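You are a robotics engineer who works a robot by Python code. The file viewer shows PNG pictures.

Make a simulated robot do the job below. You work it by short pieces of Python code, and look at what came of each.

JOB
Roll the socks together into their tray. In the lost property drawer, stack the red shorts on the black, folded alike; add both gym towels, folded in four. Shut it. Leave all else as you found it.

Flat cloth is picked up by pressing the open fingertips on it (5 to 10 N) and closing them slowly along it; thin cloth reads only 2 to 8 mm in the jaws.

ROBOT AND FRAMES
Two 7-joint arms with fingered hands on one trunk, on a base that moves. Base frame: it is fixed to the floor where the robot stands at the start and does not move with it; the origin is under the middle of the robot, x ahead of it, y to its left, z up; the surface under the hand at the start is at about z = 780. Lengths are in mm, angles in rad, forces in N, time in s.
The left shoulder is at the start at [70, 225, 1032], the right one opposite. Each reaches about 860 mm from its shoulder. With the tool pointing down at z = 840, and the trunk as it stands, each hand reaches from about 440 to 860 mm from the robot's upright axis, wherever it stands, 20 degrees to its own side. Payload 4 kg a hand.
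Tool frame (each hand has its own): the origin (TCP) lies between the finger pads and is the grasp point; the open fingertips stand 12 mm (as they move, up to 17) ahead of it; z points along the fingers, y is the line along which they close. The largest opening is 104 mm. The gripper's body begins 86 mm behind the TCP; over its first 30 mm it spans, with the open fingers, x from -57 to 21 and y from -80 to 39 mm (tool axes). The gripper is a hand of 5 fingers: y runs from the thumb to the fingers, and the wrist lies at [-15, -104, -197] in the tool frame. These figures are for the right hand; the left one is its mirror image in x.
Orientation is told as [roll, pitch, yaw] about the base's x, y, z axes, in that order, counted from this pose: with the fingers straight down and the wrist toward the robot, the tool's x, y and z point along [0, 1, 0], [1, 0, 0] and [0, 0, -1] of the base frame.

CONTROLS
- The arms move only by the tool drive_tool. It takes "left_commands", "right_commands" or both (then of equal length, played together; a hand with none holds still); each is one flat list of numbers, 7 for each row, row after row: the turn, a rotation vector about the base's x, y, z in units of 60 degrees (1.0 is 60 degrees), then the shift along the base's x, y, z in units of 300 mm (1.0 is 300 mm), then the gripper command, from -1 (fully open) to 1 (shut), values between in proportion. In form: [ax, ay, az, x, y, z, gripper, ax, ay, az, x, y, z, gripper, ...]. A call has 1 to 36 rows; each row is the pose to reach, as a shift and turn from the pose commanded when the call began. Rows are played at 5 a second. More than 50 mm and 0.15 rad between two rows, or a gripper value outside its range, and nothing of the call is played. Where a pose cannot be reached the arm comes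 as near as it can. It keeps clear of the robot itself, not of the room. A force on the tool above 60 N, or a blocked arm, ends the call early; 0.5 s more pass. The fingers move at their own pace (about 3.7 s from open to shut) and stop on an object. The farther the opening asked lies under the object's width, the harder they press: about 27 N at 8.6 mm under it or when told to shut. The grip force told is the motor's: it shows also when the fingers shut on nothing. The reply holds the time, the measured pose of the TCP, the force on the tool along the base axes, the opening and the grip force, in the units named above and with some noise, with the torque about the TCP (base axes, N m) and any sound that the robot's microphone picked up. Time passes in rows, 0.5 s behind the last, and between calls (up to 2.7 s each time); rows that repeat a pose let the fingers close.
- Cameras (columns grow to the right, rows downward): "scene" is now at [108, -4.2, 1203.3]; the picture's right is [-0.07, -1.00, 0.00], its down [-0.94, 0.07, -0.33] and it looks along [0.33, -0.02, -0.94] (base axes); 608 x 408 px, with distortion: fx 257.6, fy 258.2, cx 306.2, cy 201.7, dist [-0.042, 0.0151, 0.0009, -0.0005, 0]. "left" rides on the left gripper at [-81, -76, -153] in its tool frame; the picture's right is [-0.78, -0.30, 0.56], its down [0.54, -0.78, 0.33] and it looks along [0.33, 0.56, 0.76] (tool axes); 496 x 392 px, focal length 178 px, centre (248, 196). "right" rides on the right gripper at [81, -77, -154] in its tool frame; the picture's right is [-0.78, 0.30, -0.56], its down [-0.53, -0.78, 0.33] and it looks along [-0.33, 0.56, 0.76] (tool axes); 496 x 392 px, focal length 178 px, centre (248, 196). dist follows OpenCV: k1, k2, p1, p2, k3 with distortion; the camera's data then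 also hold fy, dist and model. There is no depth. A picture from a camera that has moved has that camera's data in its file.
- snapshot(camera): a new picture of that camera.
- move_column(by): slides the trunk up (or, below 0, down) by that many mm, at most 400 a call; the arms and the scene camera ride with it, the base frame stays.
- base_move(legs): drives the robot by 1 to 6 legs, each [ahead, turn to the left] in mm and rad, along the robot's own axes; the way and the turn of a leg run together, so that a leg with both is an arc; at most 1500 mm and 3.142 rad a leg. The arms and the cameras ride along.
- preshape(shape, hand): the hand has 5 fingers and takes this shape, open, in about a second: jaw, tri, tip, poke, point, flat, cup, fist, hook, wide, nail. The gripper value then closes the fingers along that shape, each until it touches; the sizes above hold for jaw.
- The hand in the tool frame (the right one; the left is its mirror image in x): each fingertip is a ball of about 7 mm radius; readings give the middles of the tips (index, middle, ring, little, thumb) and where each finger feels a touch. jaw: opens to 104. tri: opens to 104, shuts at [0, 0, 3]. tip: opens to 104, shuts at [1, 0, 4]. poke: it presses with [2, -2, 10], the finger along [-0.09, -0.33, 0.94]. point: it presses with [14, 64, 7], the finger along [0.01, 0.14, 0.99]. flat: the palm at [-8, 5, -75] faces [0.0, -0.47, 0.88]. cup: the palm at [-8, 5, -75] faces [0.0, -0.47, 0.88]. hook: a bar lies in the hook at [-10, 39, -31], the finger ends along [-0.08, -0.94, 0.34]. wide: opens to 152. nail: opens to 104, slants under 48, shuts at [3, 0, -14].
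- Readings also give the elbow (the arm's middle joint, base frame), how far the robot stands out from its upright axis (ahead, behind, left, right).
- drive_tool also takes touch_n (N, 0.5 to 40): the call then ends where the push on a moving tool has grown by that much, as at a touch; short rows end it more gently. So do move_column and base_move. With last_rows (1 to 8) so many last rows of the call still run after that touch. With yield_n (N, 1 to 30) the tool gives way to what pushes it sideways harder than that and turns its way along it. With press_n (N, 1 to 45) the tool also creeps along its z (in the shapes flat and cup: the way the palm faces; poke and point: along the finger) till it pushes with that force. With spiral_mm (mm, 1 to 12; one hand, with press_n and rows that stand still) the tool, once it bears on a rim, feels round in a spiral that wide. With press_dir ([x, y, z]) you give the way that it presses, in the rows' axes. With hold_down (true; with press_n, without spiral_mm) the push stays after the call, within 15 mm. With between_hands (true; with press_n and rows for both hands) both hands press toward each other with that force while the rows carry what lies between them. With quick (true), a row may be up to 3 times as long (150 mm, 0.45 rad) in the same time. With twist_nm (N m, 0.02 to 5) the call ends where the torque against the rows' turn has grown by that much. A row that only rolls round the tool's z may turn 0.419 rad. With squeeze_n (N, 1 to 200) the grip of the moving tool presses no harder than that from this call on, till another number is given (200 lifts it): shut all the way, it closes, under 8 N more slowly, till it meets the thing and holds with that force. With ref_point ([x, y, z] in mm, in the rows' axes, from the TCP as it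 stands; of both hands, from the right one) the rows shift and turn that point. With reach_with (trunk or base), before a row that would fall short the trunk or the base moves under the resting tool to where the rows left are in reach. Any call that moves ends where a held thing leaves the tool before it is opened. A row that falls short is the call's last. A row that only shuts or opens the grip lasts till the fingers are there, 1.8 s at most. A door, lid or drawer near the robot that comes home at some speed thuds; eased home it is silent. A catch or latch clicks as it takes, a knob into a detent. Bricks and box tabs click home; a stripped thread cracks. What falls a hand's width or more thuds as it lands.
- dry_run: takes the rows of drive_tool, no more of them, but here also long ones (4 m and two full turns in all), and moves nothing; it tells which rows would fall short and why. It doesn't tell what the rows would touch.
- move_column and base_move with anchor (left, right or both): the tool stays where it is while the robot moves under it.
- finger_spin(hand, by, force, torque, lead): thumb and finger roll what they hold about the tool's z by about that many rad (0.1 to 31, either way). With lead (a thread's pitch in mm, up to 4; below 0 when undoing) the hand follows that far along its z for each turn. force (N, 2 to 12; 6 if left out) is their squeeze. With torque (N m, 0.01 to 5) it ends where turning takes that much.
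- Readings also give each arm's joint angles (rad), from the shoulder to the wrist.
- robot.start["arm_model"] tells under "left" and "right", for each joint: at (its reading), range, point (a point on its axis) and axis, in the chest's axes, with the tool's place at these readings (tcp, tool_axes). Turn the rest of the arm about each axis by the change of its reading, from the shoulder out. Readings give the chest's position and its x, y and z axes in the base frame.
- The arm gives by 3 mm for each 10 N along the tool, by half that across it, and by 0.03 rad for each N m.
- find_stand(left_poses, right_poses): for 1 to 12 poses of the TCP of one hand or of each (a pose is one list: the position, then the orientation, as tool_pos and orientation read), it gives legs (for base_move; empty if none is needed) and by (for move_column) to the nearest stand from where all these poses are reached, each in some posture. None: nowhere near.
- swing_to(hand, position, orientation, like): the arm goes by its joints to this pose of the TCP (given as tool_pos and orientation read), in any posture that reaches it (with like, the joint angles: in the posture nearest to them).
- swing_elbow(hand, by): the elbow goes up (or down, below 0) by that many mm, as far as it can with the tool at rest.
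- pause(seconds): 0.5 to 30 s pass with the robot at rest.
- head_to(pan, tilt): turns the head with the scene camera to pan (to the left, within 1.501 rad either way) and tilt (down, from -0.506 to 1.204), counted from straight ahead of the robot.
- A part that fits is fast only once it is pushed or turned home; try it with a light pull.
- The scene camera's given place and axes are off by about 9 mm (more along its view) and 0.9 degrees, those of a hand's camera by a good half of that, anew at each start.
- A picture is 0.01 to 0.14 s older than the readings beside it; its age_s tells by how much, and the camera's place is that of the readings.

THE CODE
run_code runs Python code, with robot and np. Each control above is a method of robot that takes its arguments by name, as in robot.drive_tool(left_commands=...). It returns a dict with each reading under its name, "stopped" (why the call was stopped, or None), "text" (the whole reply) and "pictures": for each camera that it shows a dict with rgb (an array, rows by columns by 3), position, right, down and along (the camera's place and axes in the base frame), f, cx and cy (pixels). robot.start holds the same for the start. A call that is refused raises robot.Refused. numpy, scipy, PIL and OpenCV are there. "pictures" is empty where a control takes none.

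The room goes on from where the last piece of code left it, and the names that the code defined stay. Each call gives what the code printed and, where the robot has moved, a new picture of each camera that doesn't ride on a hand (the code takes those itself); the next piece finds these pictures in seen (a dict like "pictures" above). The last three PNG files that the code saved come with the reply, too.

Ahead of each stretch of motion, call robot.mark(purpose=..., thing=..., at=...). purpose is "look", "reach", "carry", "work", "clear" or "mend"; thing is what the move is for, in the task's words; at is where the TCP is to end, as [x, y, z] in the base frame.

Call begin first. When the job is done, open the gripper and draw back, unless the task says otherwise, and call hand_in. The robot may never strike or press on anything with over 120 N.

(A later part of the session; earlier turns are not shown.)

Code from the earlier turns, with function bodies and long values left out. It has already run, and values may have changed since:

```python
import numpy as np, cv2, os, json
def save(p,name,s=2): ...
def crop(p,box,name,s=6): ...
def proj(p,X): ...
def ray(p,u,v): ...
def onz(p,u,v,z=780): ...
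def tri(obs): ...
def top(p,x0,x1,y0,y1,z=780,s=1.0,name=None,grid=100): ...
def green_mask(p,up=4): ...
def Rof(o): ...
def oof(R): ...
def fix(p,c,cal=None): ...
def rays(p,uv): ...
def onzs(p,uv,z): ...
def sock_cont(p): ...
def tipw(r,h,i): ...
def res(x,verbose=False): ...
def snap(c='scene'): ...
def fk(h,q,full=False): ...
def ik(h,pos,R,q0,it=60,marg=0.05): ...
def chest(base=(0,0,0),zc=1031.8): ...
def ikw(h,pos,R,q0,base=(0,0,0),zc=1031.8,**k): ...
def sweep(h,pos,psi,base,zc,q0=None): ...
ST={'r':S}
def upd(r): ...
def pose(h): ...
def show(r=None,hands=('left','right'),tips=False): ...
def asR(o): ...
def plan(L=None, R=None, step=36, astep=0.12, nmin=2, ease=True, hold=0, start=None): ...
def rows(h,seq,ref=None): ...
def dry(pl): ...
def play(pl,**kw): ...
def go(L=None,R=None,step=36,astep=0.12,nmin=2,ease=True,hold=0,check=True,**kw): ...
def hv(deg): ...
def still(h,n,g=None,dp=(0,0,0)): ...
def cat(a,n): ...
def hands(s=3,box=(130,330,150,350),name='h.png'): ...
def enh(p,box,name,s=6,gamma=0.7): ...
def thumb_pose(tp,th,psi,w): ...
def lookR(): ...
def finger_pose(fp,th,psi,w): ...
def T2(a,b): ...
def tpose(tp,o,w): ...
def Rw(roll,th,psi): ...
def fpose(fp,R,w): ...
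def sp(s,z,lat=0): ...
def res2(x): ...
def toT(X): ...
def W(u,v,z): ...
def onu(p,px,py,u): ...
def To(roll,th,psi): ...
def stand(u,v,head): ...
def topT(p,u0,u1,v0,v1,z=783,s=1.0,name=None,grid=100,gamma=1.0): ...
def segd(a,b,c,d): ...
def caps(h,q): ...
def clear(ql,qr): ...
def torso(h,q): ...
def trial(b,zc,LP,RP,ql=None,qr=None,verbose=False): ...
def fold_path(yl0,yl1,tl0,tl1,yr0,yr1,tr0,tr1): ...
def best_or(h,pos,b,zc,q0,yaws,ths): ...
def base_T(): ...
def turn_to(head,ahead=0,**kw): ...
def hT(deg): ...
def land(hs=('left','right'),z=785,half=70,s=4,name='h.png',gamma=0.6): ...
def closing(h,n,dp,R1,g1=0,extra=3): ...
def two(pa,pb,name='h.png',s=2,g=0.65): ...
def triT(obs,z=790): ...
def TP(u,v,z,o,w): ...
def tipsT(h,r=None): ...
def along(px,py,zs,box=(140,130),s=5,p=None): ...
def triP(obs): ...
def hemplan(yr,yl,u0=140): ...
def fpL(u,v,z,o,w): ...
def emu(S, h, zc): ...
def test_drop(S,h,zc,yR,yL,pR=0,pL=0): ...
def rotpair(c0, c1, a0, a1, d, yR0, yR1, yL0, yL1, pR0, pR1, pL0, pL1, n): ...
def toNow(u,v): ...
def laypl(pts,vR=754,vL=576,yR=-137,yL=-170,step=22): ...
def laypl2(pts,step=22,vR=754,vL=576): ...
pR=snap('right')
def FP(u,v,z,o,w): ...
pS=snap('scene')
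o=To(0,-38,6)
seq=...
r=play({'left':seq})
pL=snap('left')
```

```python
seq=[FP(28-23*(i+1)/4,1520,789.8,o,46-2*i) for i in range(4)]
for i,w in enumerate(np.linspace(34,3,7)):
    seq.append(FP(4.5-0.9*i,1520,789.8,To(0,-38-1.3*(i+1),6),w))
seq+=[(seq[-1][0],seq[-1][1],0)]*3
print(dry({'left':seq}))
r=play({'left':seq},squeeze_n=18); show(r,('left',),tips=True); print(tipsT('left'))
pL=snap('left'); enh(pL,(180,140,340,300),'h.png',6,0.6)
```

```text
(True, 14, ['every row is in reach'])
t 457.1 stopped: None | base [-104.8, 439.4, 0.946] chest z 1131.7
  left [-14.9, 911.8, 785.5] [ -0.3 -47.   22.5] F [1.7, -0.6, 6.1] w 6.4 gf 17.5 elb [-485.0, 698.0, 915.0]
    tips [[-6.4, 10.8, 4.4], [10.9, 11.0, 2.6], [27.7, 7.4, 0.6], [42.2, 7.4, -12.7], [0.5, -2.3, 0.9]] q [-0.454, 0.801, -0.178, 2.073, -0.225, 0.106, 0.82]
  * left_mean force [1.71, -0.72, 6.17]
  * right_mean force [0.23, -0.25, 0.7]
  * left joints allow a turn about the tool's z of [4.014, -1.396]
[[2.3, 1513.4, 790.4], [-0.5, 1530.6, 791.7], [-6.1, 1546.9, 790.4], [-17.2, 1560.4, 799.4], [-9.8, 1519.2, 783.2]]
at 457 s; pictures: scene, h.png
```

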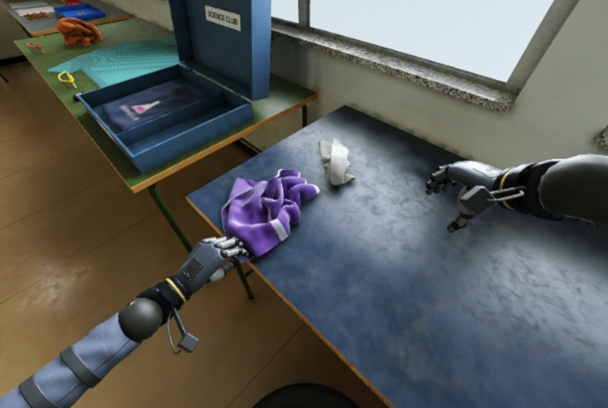

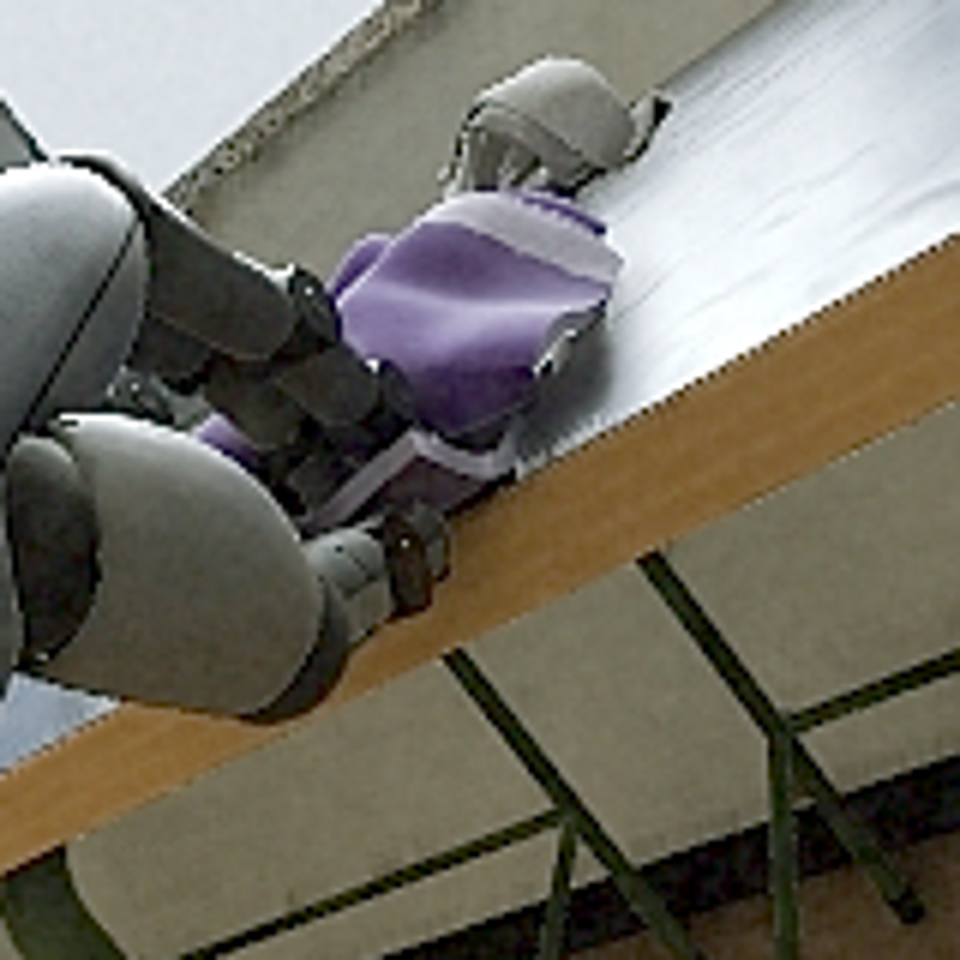

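```python
robot.mark(purpose="work",thing="spread the purple gym towel",at=[float(a) for a in W(200,1400,1330)])
r=go(L=[(W(-8,1522,815),To(0,-46,6),0),(W(50,1530,960),To(0,-45,10),0),(W(130,1490,1150),To(0,-48,12),0),(W(200,1400,1330),To(0,-55,8),0)],
     R=[(W(286,1225,950),To(0,-8,53),70),(W(280,1180,950),To(0,-15,52),66),(W(260,1120,950),To(0,-25,50),60),(W(240,1060,950),To(0,-35,50),56)],step=36); show(r)
r=robot.head_to(pan=0.0,tilt=0.5); upd(r)
pS=snap('scene'); pR=snap('right'); pL=snap('left'); two(pL,pR,g=0.8)
```

```text
Traceback (most recent call last):
  File "code159", line 2, in <module>
    r=go(L=[(W(-8,1522,815),To(0,-46,6),0),(W(50,1530,960),To(0,-45,10),0),(W(130,1490,1150),To(0,-48,12),0),(W(200,1400,1330),To(0,-55,8),0)],
  File "code9", line 71, in go
    if not ok: raise RuntimeError(str(tx))
               ^^^^^^^^^^^^^^^^^^^^^^^^^^^
RuntimeError: ['right hand would fall short: row 8, 9, 10, 11, 12, 13, 14, 15, 16, 17, 18, 19 (row 8: joint 4 at its end (1 is at the shoulder); short by 5.0 mm and 0.017 rad; the last pose is in reach with the trunk moved by 100.0 mm; with reach_with the robot looks for a place from which the rows are in reach)']
at 457 s; pictures: scene
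```

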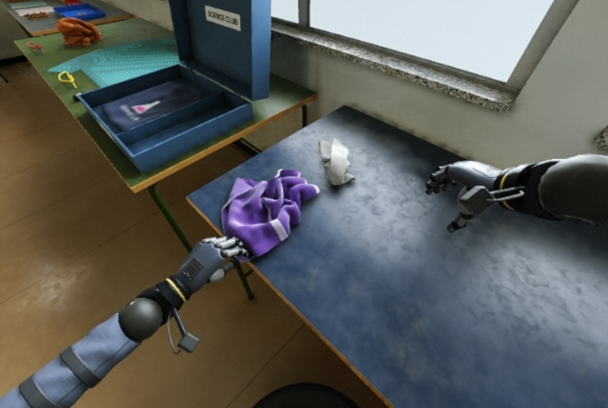

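```python
r=go(L=[(W(-8,1522,815),To(0,-46,6),0),(W(50,1530,960),To(0,-45,10),0),(W(130,1500,1150),To(0,-48,14),0),(W(190,1440,1330),To(0,-55,14),0)],step=36); show(r)
r=robot.head_to(pan=0.0,tilt=0.5); upd(r)
pS=snap('scene'); pR=snap('right'); pL=snap('left'); two(pL,pR,g=0.8)
```

```text
t 461.2 stopped: None | base [-104.8, 439.4, 0.946] chest z 1131.5
  left [196.8, 893.4, 1326.7] [  0.  -54.5  30.8] F [0.4, -0.5, 0.4] w 4.9 gf 18.5 elb [-152.0, 947.0, 1133.0]
  right [350.2, 719.7, 950.3] [ 0.2 -8.2 70.4] F [0.0, 0.0, 1.5] w 69.3 gf 0.1 elb [441.0, 310.0, 1185.0]
  * left joints allow a turn about the tool's z of [3.665, -0.873]
at 463 s; pictures: scene, h.png
```

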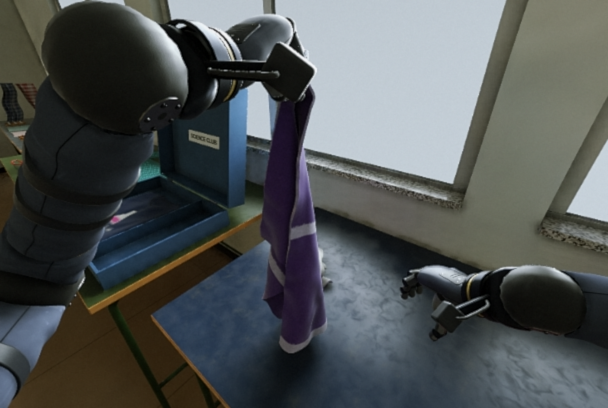

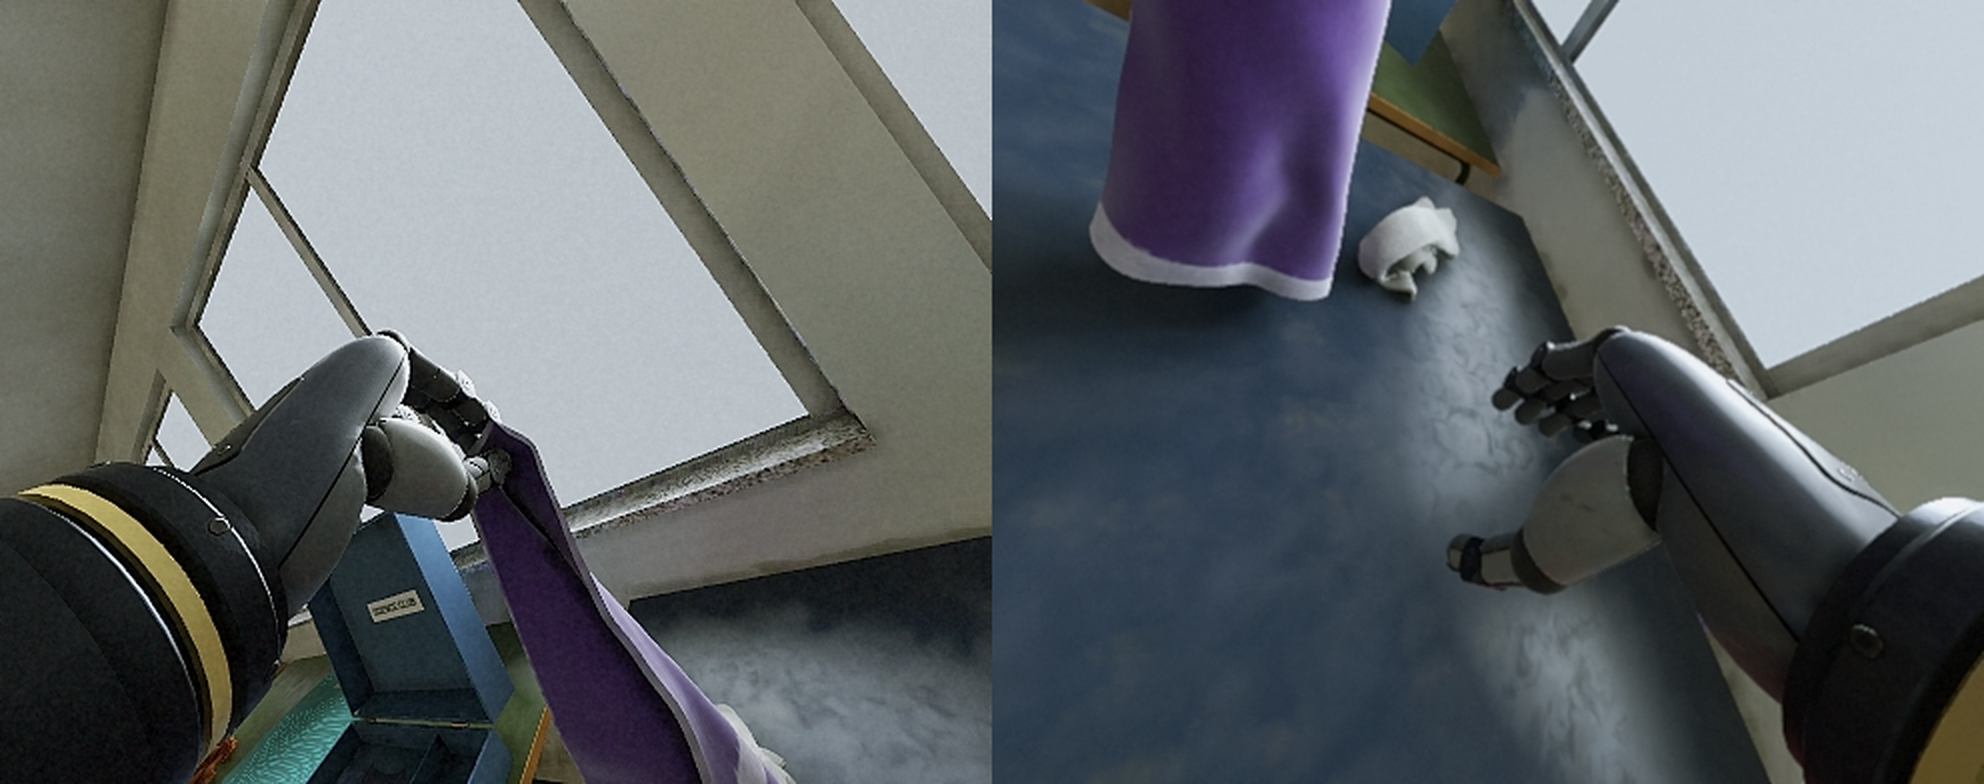

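```python
pS=snap('scene'); pR=snap('right'); pL=snap('left')
enh(pS,(230,70,370,370),'s.png',4,0.6)
enh(pL,(220,190,420,392),'h.png',5,0.7)
enh(pR,(20,0,240,170),'h2.png',5,0.8)
print(np.round(toT(np.array(pS['position']))),np.round(toT(np.array(pR['position']))),np.round(toT(np.array(pL['position']))))
```

```text
[ -98. 1201. 1361.] [ 165. 1208. 1091.] [  37. 1309. 1355.]
at 467 s; pictures: s.png, h.png, h2.png
```

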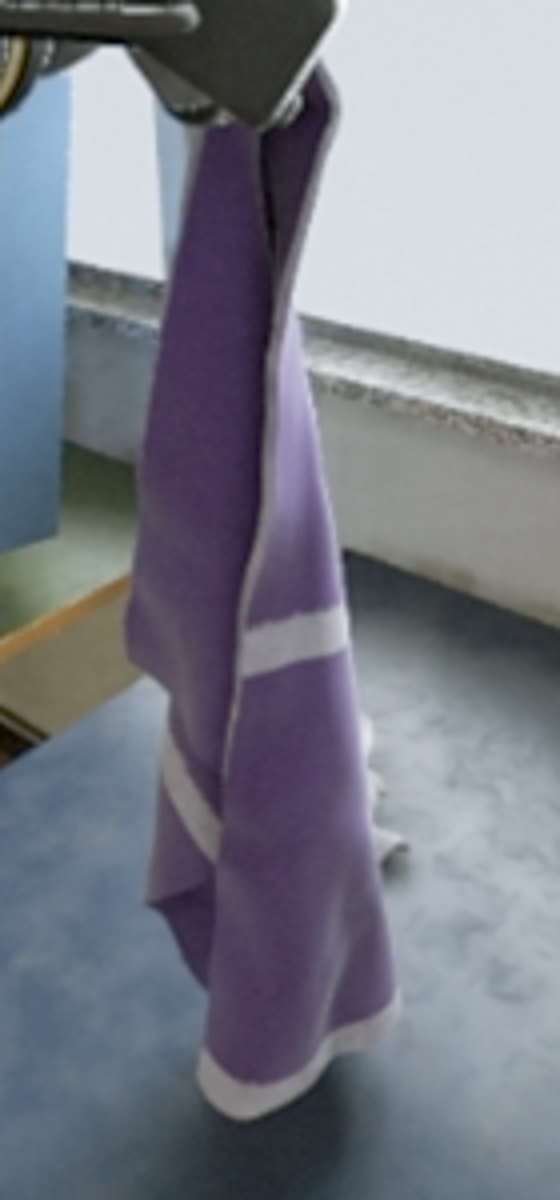

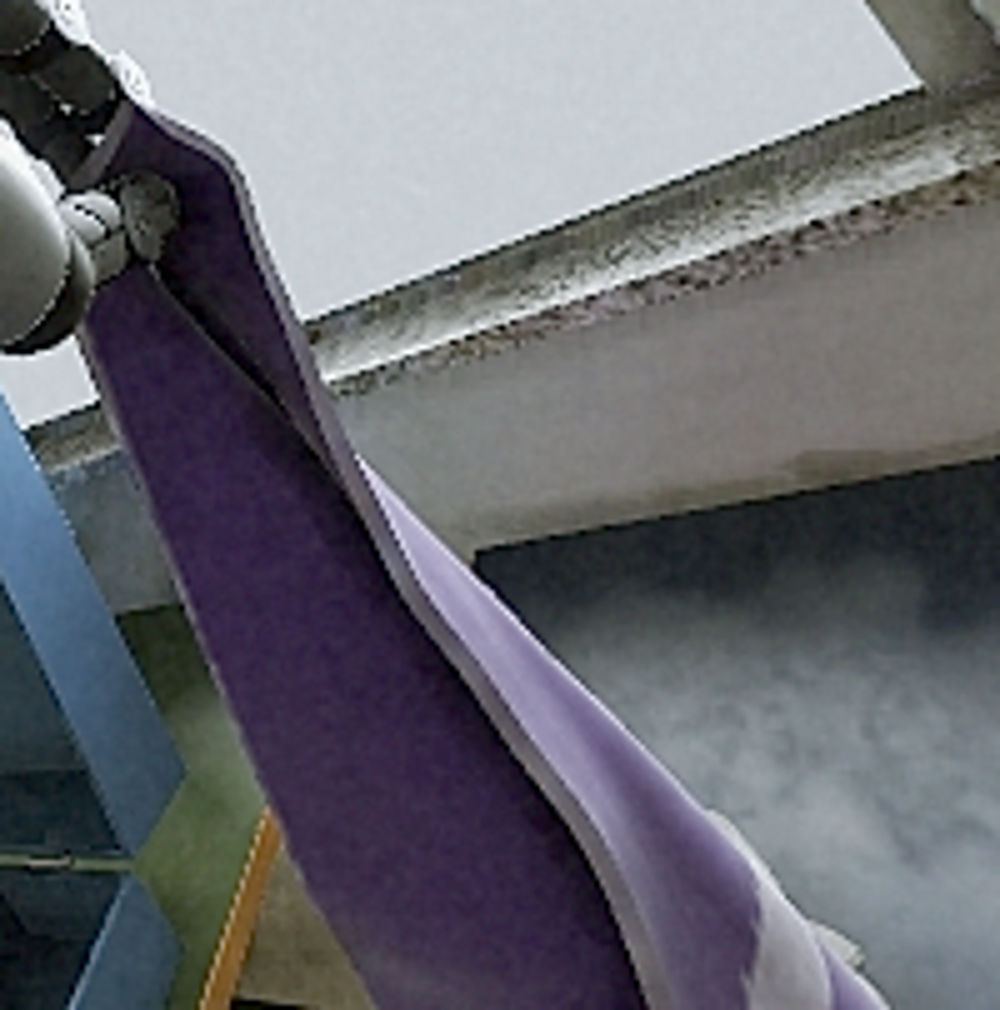

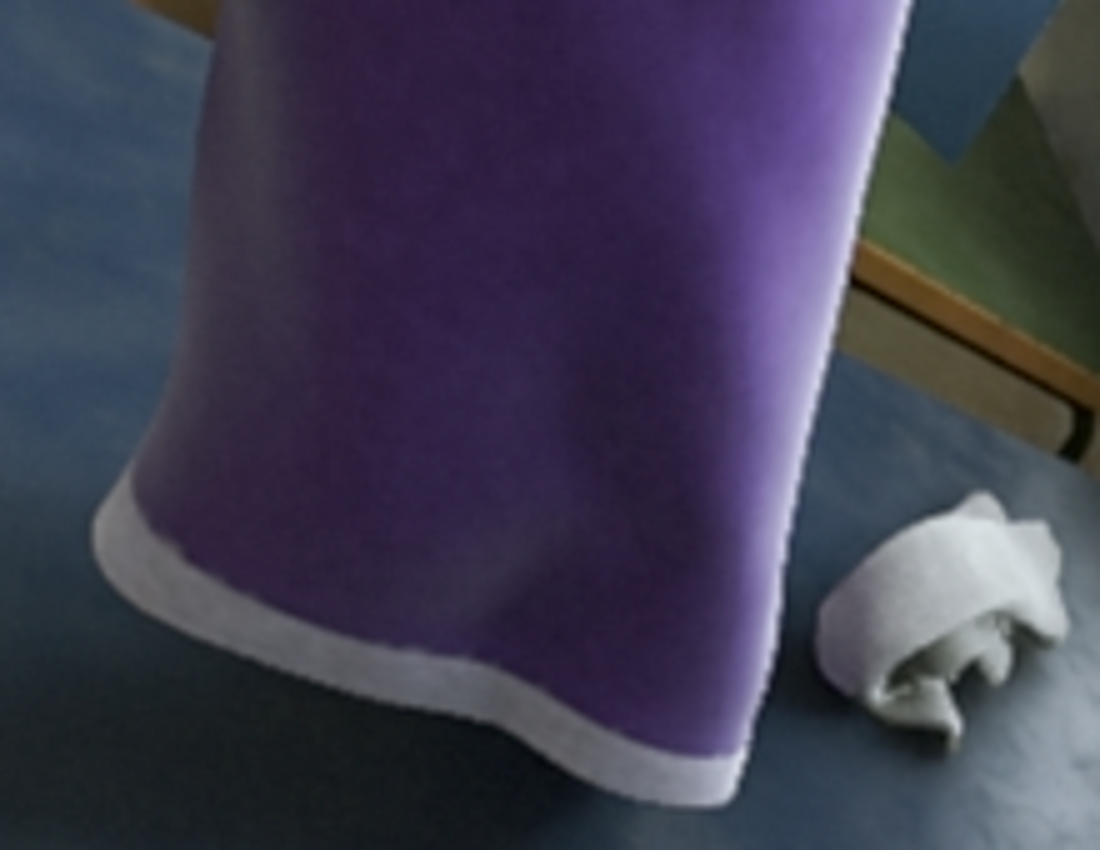

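```python
def rayT(p,box,s,px,py):
    o=np.array(p['position'],float)
    x=box[0]+px/s-0.5; y=box[1]+py/s-0.5
    d=ray(p,x,y)
    d=d[1] if isinstance(d,tuple) else d
    oT=toT(o); dT=toT(o+100*np.array(d))-oT
    return oT,dT/np.linalg.norm(dT)
def atdist(p,box,s,px,py,Ds):
    o,d=rayT(p,box,s,px,py); h=np.hypot(d[0],d[1])
    return [np.round(o+d*D/h).tolist() for D in Ds]
for n,px,py in [('B?',130,655),('B2',165,685),('stripe',243,660),('pleat',148,902),('bottom',245,1120),('bottomR',400,1020),('D?',200,1070)]:
    print(n,atdist(pS,(230,70),4,px,py,(320,350,380,410,440)))
print(triP([(pS,(230,70),4,(243,640)),(pL,(220,190),5,(750,985))]))
print(triP([(pS,(230,70),4,(200,1075)),(pR,(20,0),5,(95,545))]))
print(triP([(pS,(230,70),4,(400,1020)),(pR,(20,0),5,(730,800))]))
```

```text
B? [[108.0, 1446.0, 1138.0], [127.0, 1468.0, 1117.0], [147.0, 1491.0, 1096.0], [166.0, 1514.0, 1075.0], [185.0, 1537.0, 1054.0]]
B2 [[117.0, 1438.0, 1122.0], [137.0, 1460.0, 1100.0], [157.0, 1482.0, 1078.0], [178.0, 1504.0, 1055.0], [198.0, 1526.0, 1033.0]]
stripe [[138.0, 1417.0, 1132.0], [160.0, 1437.0, 1110.0], [183.0, 1457.0, 1089.0], [205.0, 1477.0, 1067.0], [227.0, 1497.0, 1046.0]]
pleat [[106.0, 1447.0, 1008.0], [125.0, 1470.0, 975.0], [144.0, 1493.0, 942.0], [163.0, 1517.0, 909.0], [183.0, 1540.0, 876.0]]
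bottom [[134.0, 1422.0, 841.0], [155.0, 1442.0, 792.0], [177.0, 1463.0, 743.0], [199.0, 1484.0, 694.0], [220.0, 1504.0, 645.0]]
bottomR [[179.0, 1361.0, 924.0], [205.0, 1376.0, 883.0], [231.0, 1391.0, 842.0], [257.0, 1406.0, 801.0], [283.0, 1421.0, 760.0]]
D? [[119.0, 1436.0, 886.0], [139.0, 1458.0, 842.0], [159.0, 1481.0, 797.0], [179.0, 1503.0, 753.0], [200.0, 1525.0, 709.0]]
(array([ 176.9, 1431.9, 1117.5]), [14.7, 14.7])
(array([ 121.9, 1439. ,  860.6]), [8.7, 8.7])
(array([ 254.3, 1404.7,  819.3]), [8.5, 8.5])
at 467 s; pictures: none, as the robot has not moved
```

```python
def Rzy(zT,yT):
    # tool orientation from tool z and y given in table axes
    z=W(*zT)-W(0,0,0); y=W(*yT)-W(0,0,0); z/=np.linalg.norm(z); y=y-z*(y@z); y/=np.linalg.norm(y)
    return np.stack([np.cross(y,z),y,z],1)
def emuM(S_,h,zc):
    bu,bv,bh=base_T(); czn=ST['r']['chest position'][2]
    a=np.radians(bh-h); Q=np.array([[np.cos(a),-np.sin(a),0],[np.sin(a),np.cos(a),0],[0,0,1]])
    def f(u,v,z,M,w):
        d=Q@np.array([u-S_[0],v-S_[1],0])
        return (W(bu+d[0],bv+d[1],z-zc+czn),Q@M,w)
    return f
for zc in (1280,1330,1400):
  for yl_ in (-170,-195):
    f=emuM((-230,1092),0,zc)
    L=[f(270,1160,1370,To(0,-30,-60),0),f(230,1130,1370,To(0,-15,-120),0),f(200,1110,1370,To(0,-8,yl_),0),f(200,1110,1370,To(0,-8,yl_),0)]
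    R=[f(230,900,950,To(0,-15,40),60),f(200,930,930,Rzy((0.2,0.7,-0.7),(1,0,0)),50),f(200,980,900,Rzy((0.1,0.85,-0.5),(1,0,0)),40),f(200,1050,885,Rzy((0.1,0.85,-0.5),(1,0,0)),40)]
    print(zc,yl_,dry(plan(L=L,R=R,step=60,astep=0.3,ease=False)))
```

```text
1280 -170 (False, 22, ['left hand would fall short: row 19, 20, 21, 22 (row 19: joint 5, 6 at its end (1 is at the shoulder); short by 2.0 mm and 0.14 rad; the last pose is in reach with the trunk moved by 50.0 mm; with reach_with the robot looks for a place from which the rows are in reach)'])
1280 -195 (False, 25, ['left hand would fall short: row 18, 19, 20, 21, 22, 23, 24, 25 (row 18: joint 5, 6 at its end (1 is at the shoulder); short by 1.0 mm and 0.07 rad; the last pose is in reach with the trunk moved by 150.0 mm; with reach_with the robot looks for a place from which the rows are in reach)'])
1330 -170 (True, 24, ['every row is in reach'])
1330 -195 (False, 27, ['left hand would fall short: row 22, 23, 24, 25, 26, 27 (row 22: joint 5, 6 at its end (1 is at the shoulder); short by 3.0 mm and 0.157 rad; the last pose is in reach with the trunk moved by 100.0 mm; with reach_with the robot looks for a place from which the rows are in reach)'])
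1400 -170 (True, 26, ['every row is in reach'])
1400 -195 (False, 29, ['left hand would fall short: row 27, 28, 29 (row 27: joint 5, 6 at its end (1 is at the shoulder); short by 2.0 mm and 0.087 rad; another posture of the arm reaches the last pose; with reach_with the robot looks for a place from which the rows are in reach)'])
at 471 s; pictures: scene
```

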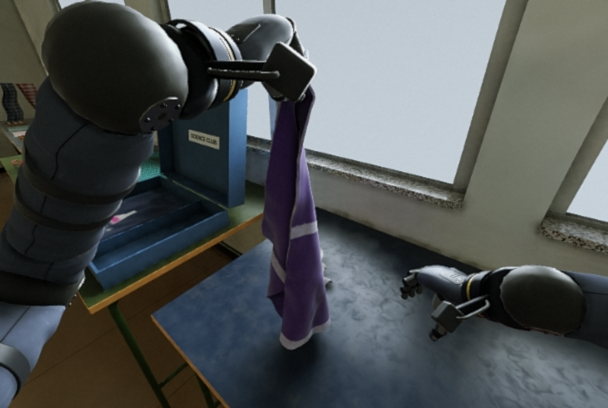

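```python
r=turn_to(0); show(r); print(base_T())
r=robot.move_column(by=220,anchor='both'); upd(r); show(r)
print([np.round(toT(pose(h)[0])) for h in ('left','right')])
L=[(W(290,1140,1360),To(0,-30,-60),0),(W(245,1130,1365),To(0,-15,-120),0),(W(215,1125,1365),To(0,-8,-172),0)]
R=[(W(255,885,960),To(0,-12,35),64),(W(230,890,960),Rzy((0.25,0.45,-0.85),(0.9,0.3,0.3)),56),(W(205,900,945),Rzy((0.1,0.8,-0.6),(1,0,0)),48)]
pl=plan(L=L,R=R,step=36,astep=0.13); print(dry(pl))
```

```text
base (np.float64(-227.7), np.float64(1089.9), np.float64(0.7)) None
t 474.0 stopped: None | base [-102.0, 438.3, 0.303] chest z 1131.5
  left [408.9, 621.0, 1326.3] [  0.  -54.6  -6.2] F [-0.3, -0.8, 0.4] w 4.6 gf 18.0 elb [162.0, 874.0, 1132.1]
  right [426.6, 390.1, 949.9] [ 0.2 -8.2 33.4] F [-0.7, -1.2, 0.8] w 69.3 gf 0.1 elb [252.0, 8.0, 1185.0]
(np.float64(-227.7), np.float64(1089.9), np.float64(0.7))
t 478.0 stopped: None | base [-102.0, 438.3, 0.303] chest z 1351.1
  left [409.1, 621.4, 1325.1] [  0.  -54.6  -6.2] F [0.4, -1.4, 0.5] w 4.6 gf 17.9 elb [80.0, 900.0, 1191.0]
  right [426.9, 390.6, 948.9] [ 0.2 -8.1 33.4] F [-1.0, -1.0, 0.7] w 69.3 gf 0.1 elb [290.0, 49.0, 1301.0]
[array([ 314., 1119., 1325.]), array([265., 893., 949.])]
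(True, 23, ['every row is in reach'])
at 478 s; pictures: scene
```

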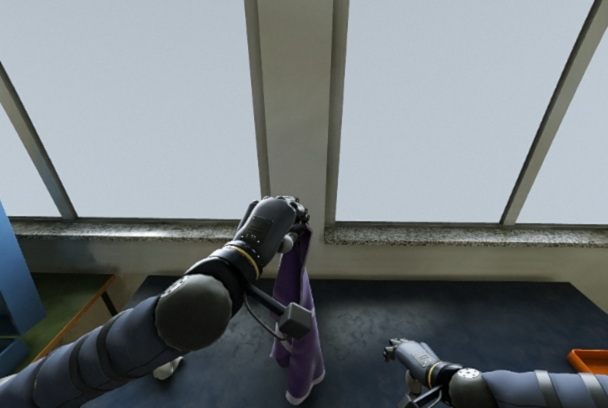

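```python
r=play(pl); show(r)
r=robot.head_to(pan=0.0,tilt=1.0); upd(r)
r=robot.pause(seconds=1.0); upd(r)
pS=snap('scene'); pR=snap('right'); pL=snap('left'); two(pL,pR,g=0.75)
enh(pS,(220,60,400,330),'s.png',4,0.6)
```

```text
t 484.3 stopped: None | base [-102.0, 438.3, 0.303] chest z 1351.4
  left [312.8, 598.9, 1365.7] [   0.    -8.2 -152.6] F [1.3, -0.4, 0.7] w 2.9 gf 17.6 elb [163.0, 791.0, 1510.0]
  right [366.8, 379.9, 945.6] [53.3 -3.3 11.9] F [0.0, 0.1, 1.9] w 49.3 gf 0.2 elb [131.0, -26.0, 1195.0]
  * left joints allow a turn about the tool's z of [0.0, -3.84]
  * right joints allow a turn about the tool's z of [3.491, -6.283]
at 488 s; pictures: scene, h.png, s.png
```

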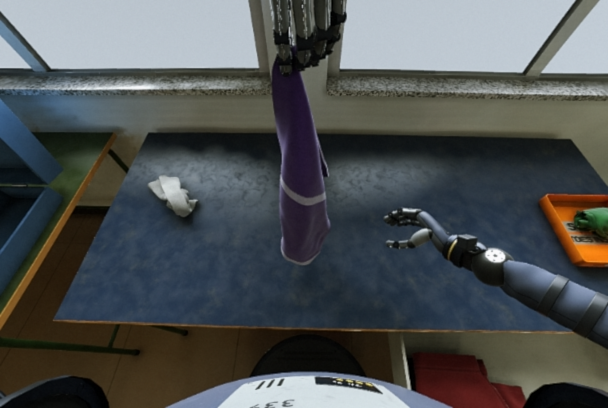

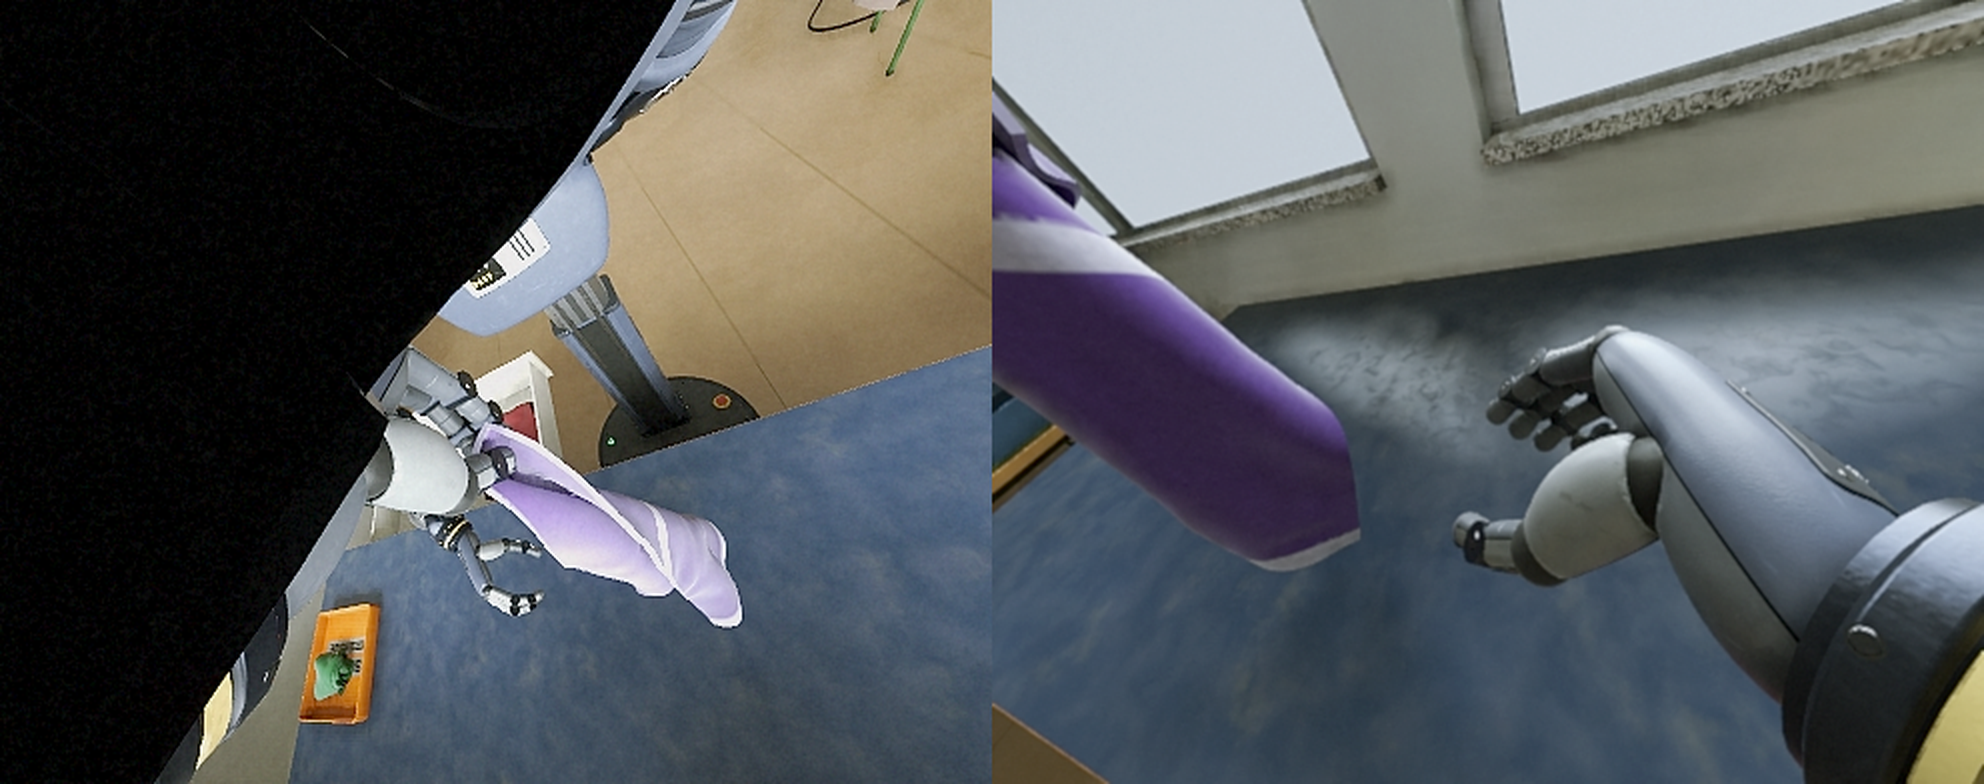

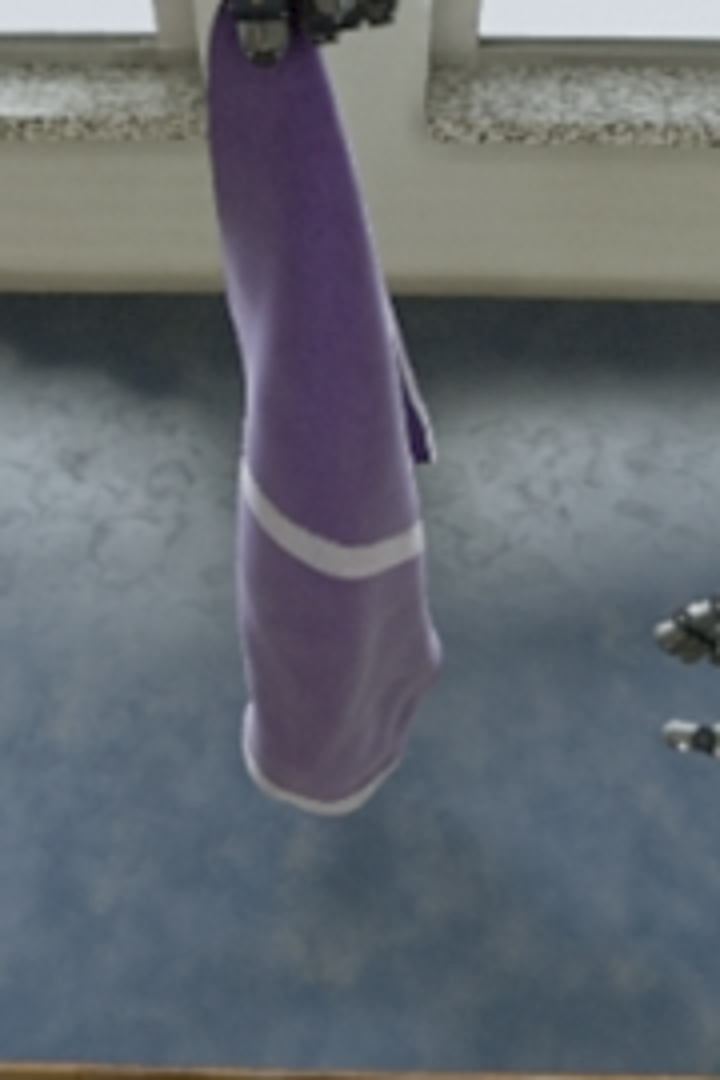

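```python
pS=snap('scene'); pR=snap('right'); pL=snap('left')
enh(pL,(225,195,385,325),'h.png',7,2.0)
enh(pR,(0,30,200,300),'h2.png',4,0.7)
enh(pS,(260,120,350,280),'s.png',7,0.6)
print(np.round(toT(np.array(pS['position']))),np.round(toT(np.array(pR['position']))),np.round(toT(np.array(pL['position']))))
```

```text
[ -89. 1100. 1528.] [ 120.  836. 1099.] [ 302. 1234. 1517.]
at 491 s; pictures: h.png, h2.png, s.png
```

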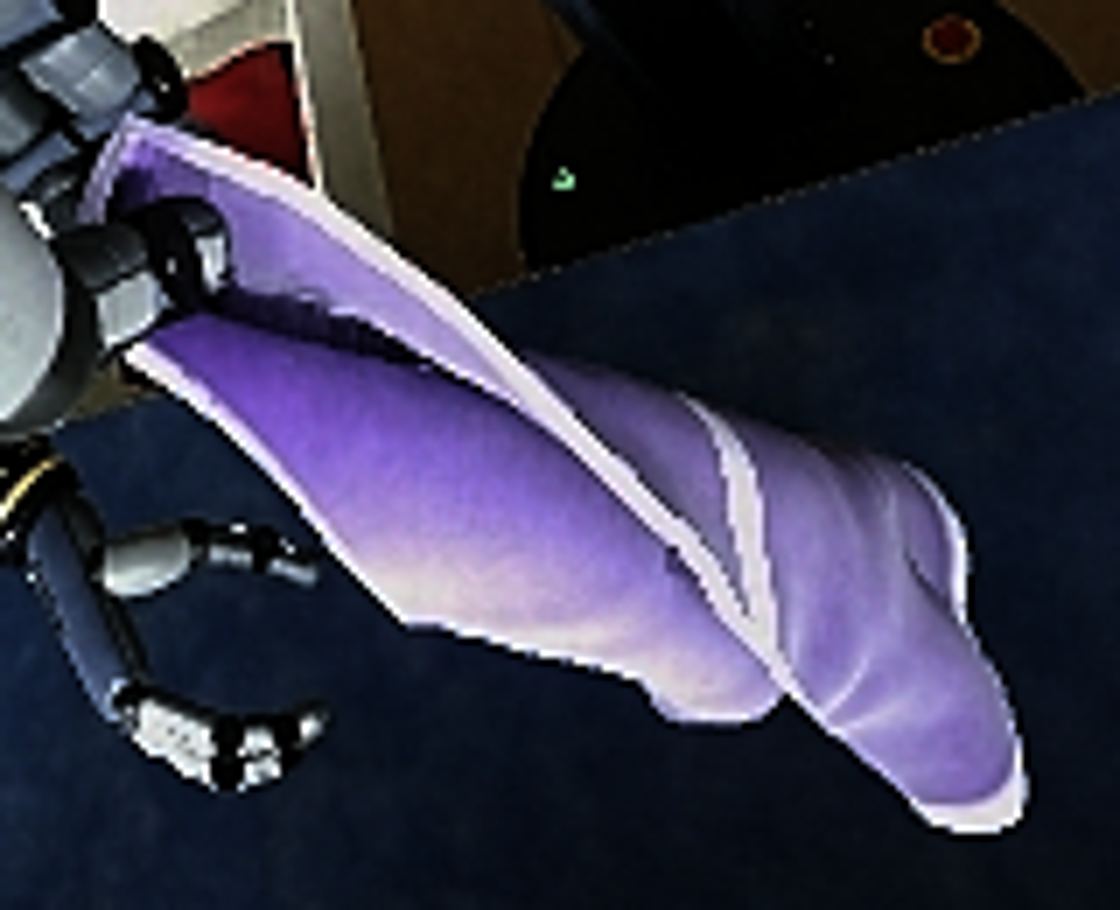

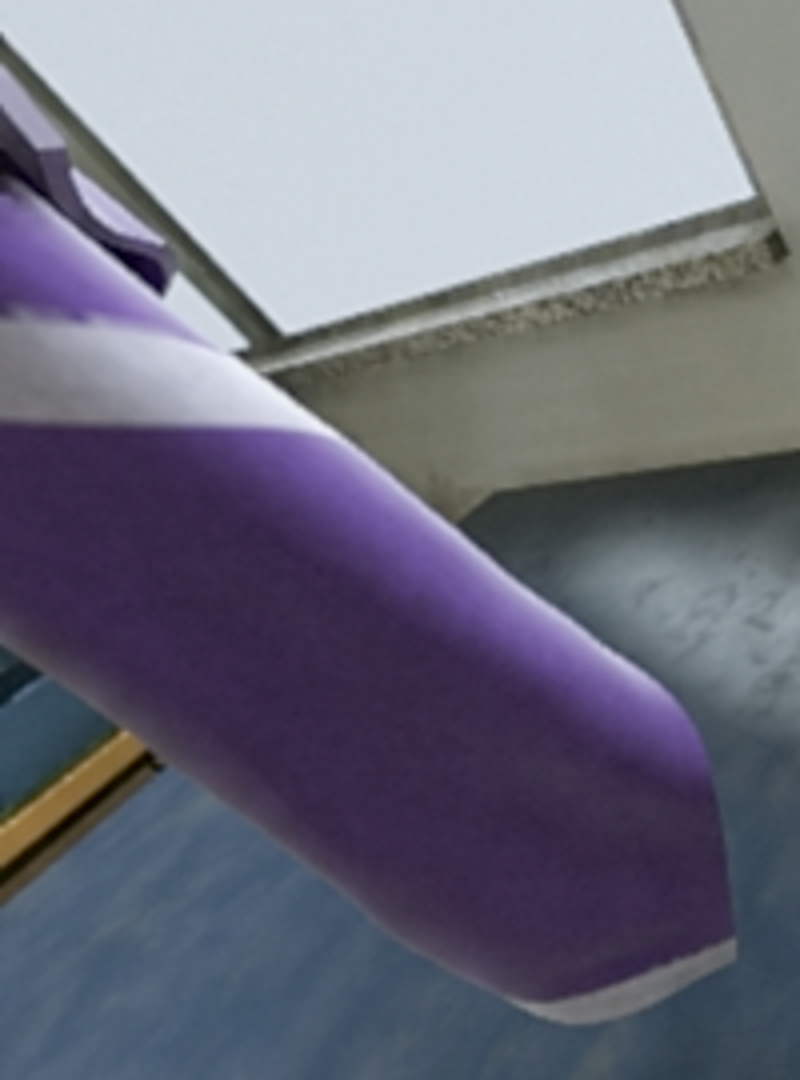

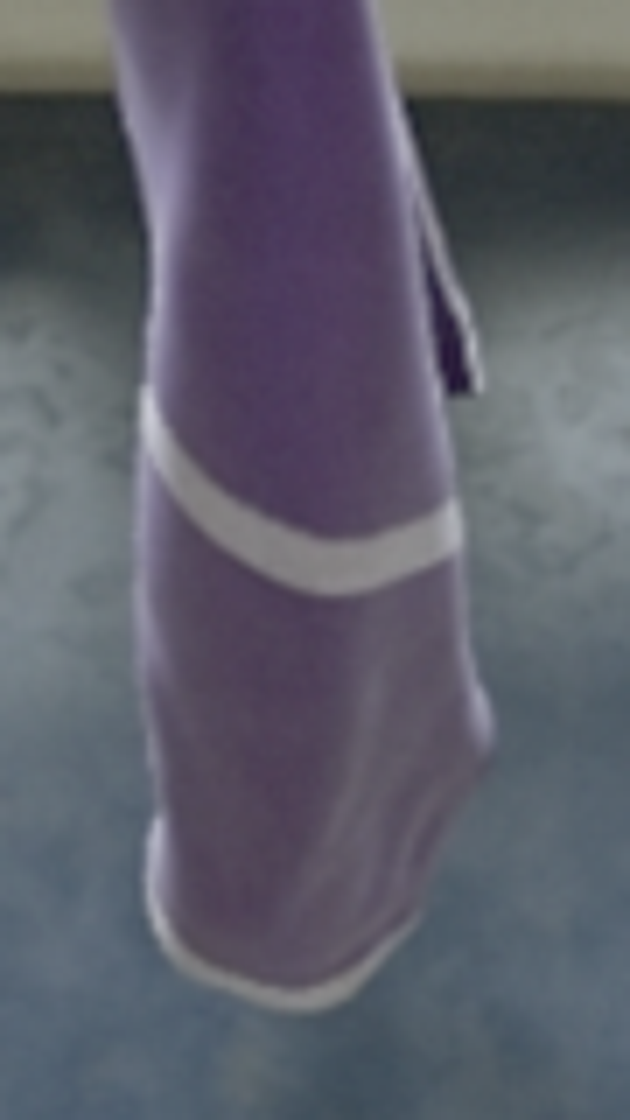

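```python
bl=(225,195); br=(0,30); bs=(260,120)
print('B',triP([(pL,bl,7,(405,622)),(pS,bs,7,(478,390)),(pR,br,4,(60,160))]))
print('C',triP([(pS,bs,7,(417,918)),(pR,br,4,(736,957))]))
print('pleat',triP([(pS,bs,7,(493,735)),(pR,br,4,(700,740))]))
print('Bfold',triP([(pL,bl,7,(700,722)),(pR,br,4,(168,285))]))
print('D',atdist(pL,bl,7,925,822,(80,100,120,140,160)))
o_,d_=rayT(pL,bl,7,925,822)
print([np.round(o_+d_*(z-o_[2])/d_[2]) for z in (860,880,900)])
o_,d_=rayT(pL,bl,7,1025,810)
print([np.round(o_+d_*(z-o_[2])/d_[2]) for z in (860,880,900)])
o_,d_=rayT(pL,bl,7,770,660)
print('stripe edge',[np.round(o_+d_*(z-o_[2])/d_[2]) for z in (1100,1120,1140)])
print('bottom near',triP([(pS,bs,7,(300,1008)),(pR,br,4,(575,1022))]))
print(np.round(toT(pose('left')[0])))
```

```text
B (array([ 236.3, 1054.2, 1123.8]), [12.8, 10.8, 5.9])
C (array([ 201.6, 1069.7,  810.4]), [3.3, 3.3])
pleat (array([ 241.7, 1044.4,  915.7]), [4.2, 4.2])
Bfold (array([ 267.4, 1114.6, 1095.1]), [3.1, 3.1])
D [[298.0, 1154.0, 1047.0], [297.0, 1134.0, 930.0], [296.0, 1114.0, 812.0], [295.0, 1094.0, 695.0], [294.0, 1074.0, 577.0]]
[array([ 297., 1122.,  860.]), array([ 297., 1125.,  880.]), array([ 297., 1129.,  900.])]
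[array([ 296., 1158.,  860.]), array([ 296., 1160.,  880.]), array([ 296., 1163.,  900.])]
stripe edge [array([ 258., 1138., 1100.]), array([ 260., 1143., 1120.]), array([ 262., 1148., 1140.])]
bottom near (array([ 156.4, 1117.7,  830.8]), [1.3, 1.3])
[ 215. 1126. 1365.]
at 491 s; pictures: none, as the robot has not moved
```

```python
robot.mark(purpose="reach",thing="second corner of the purple gym towel",at=[float(a) for a in W(297,1142,888)])
def Rh(az,tilt,rollc=0):
    # right hand pointing at azimuth az (table), tilt deg below horizontal, fingers on its right
    a=np.radians(az); t=np.radians(tilt)
    z=(np.cos(a)*np.cos(t),np.sin(a)*np.cos(t),-np.sin(t)); y=(np.sin(a),-np.cos(a),0)
    return Rzy(z,y)
o=Rh(103,22)
r=go(R=[(W(290,950,915),Rh(95,28),50),(W(322,1030,895),o,50)],step=30); show(r)
pS=snap('scene'); pR=snap('right'); pL=snap('left')
enh(pL,(225,195,385,335),'h.png',6,1.6)
enh(pR,(60,60,330,330),'h2.png',4,0.7)
enh(pS,(260,120,400,280),'s.png',5,0.6)
```

```text
t 493.6 stopped: None | base [-102.0, 438.3, 0.303] chest z 1351.4
  left [312.4, 599.5, 1365.4] [   0.    -8.2 -152.5] F [1.3, -0.8, 0.5] w 1.2 gf 17.6 elb [163.0, 791.0, 1510.0]
  right [442.2, 539.1, 895.4] [68.1 -0.2 29.7] F [-0.6, 0.2, 3.1] w 48.7 gf 0.1 elb [229.0, 156.0, 1104.0]
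  * right joints allow a turn about the tool's z of [0.349, -0.524]
at 494 s; pictures: scene, h.png, h2.png, s.png
```

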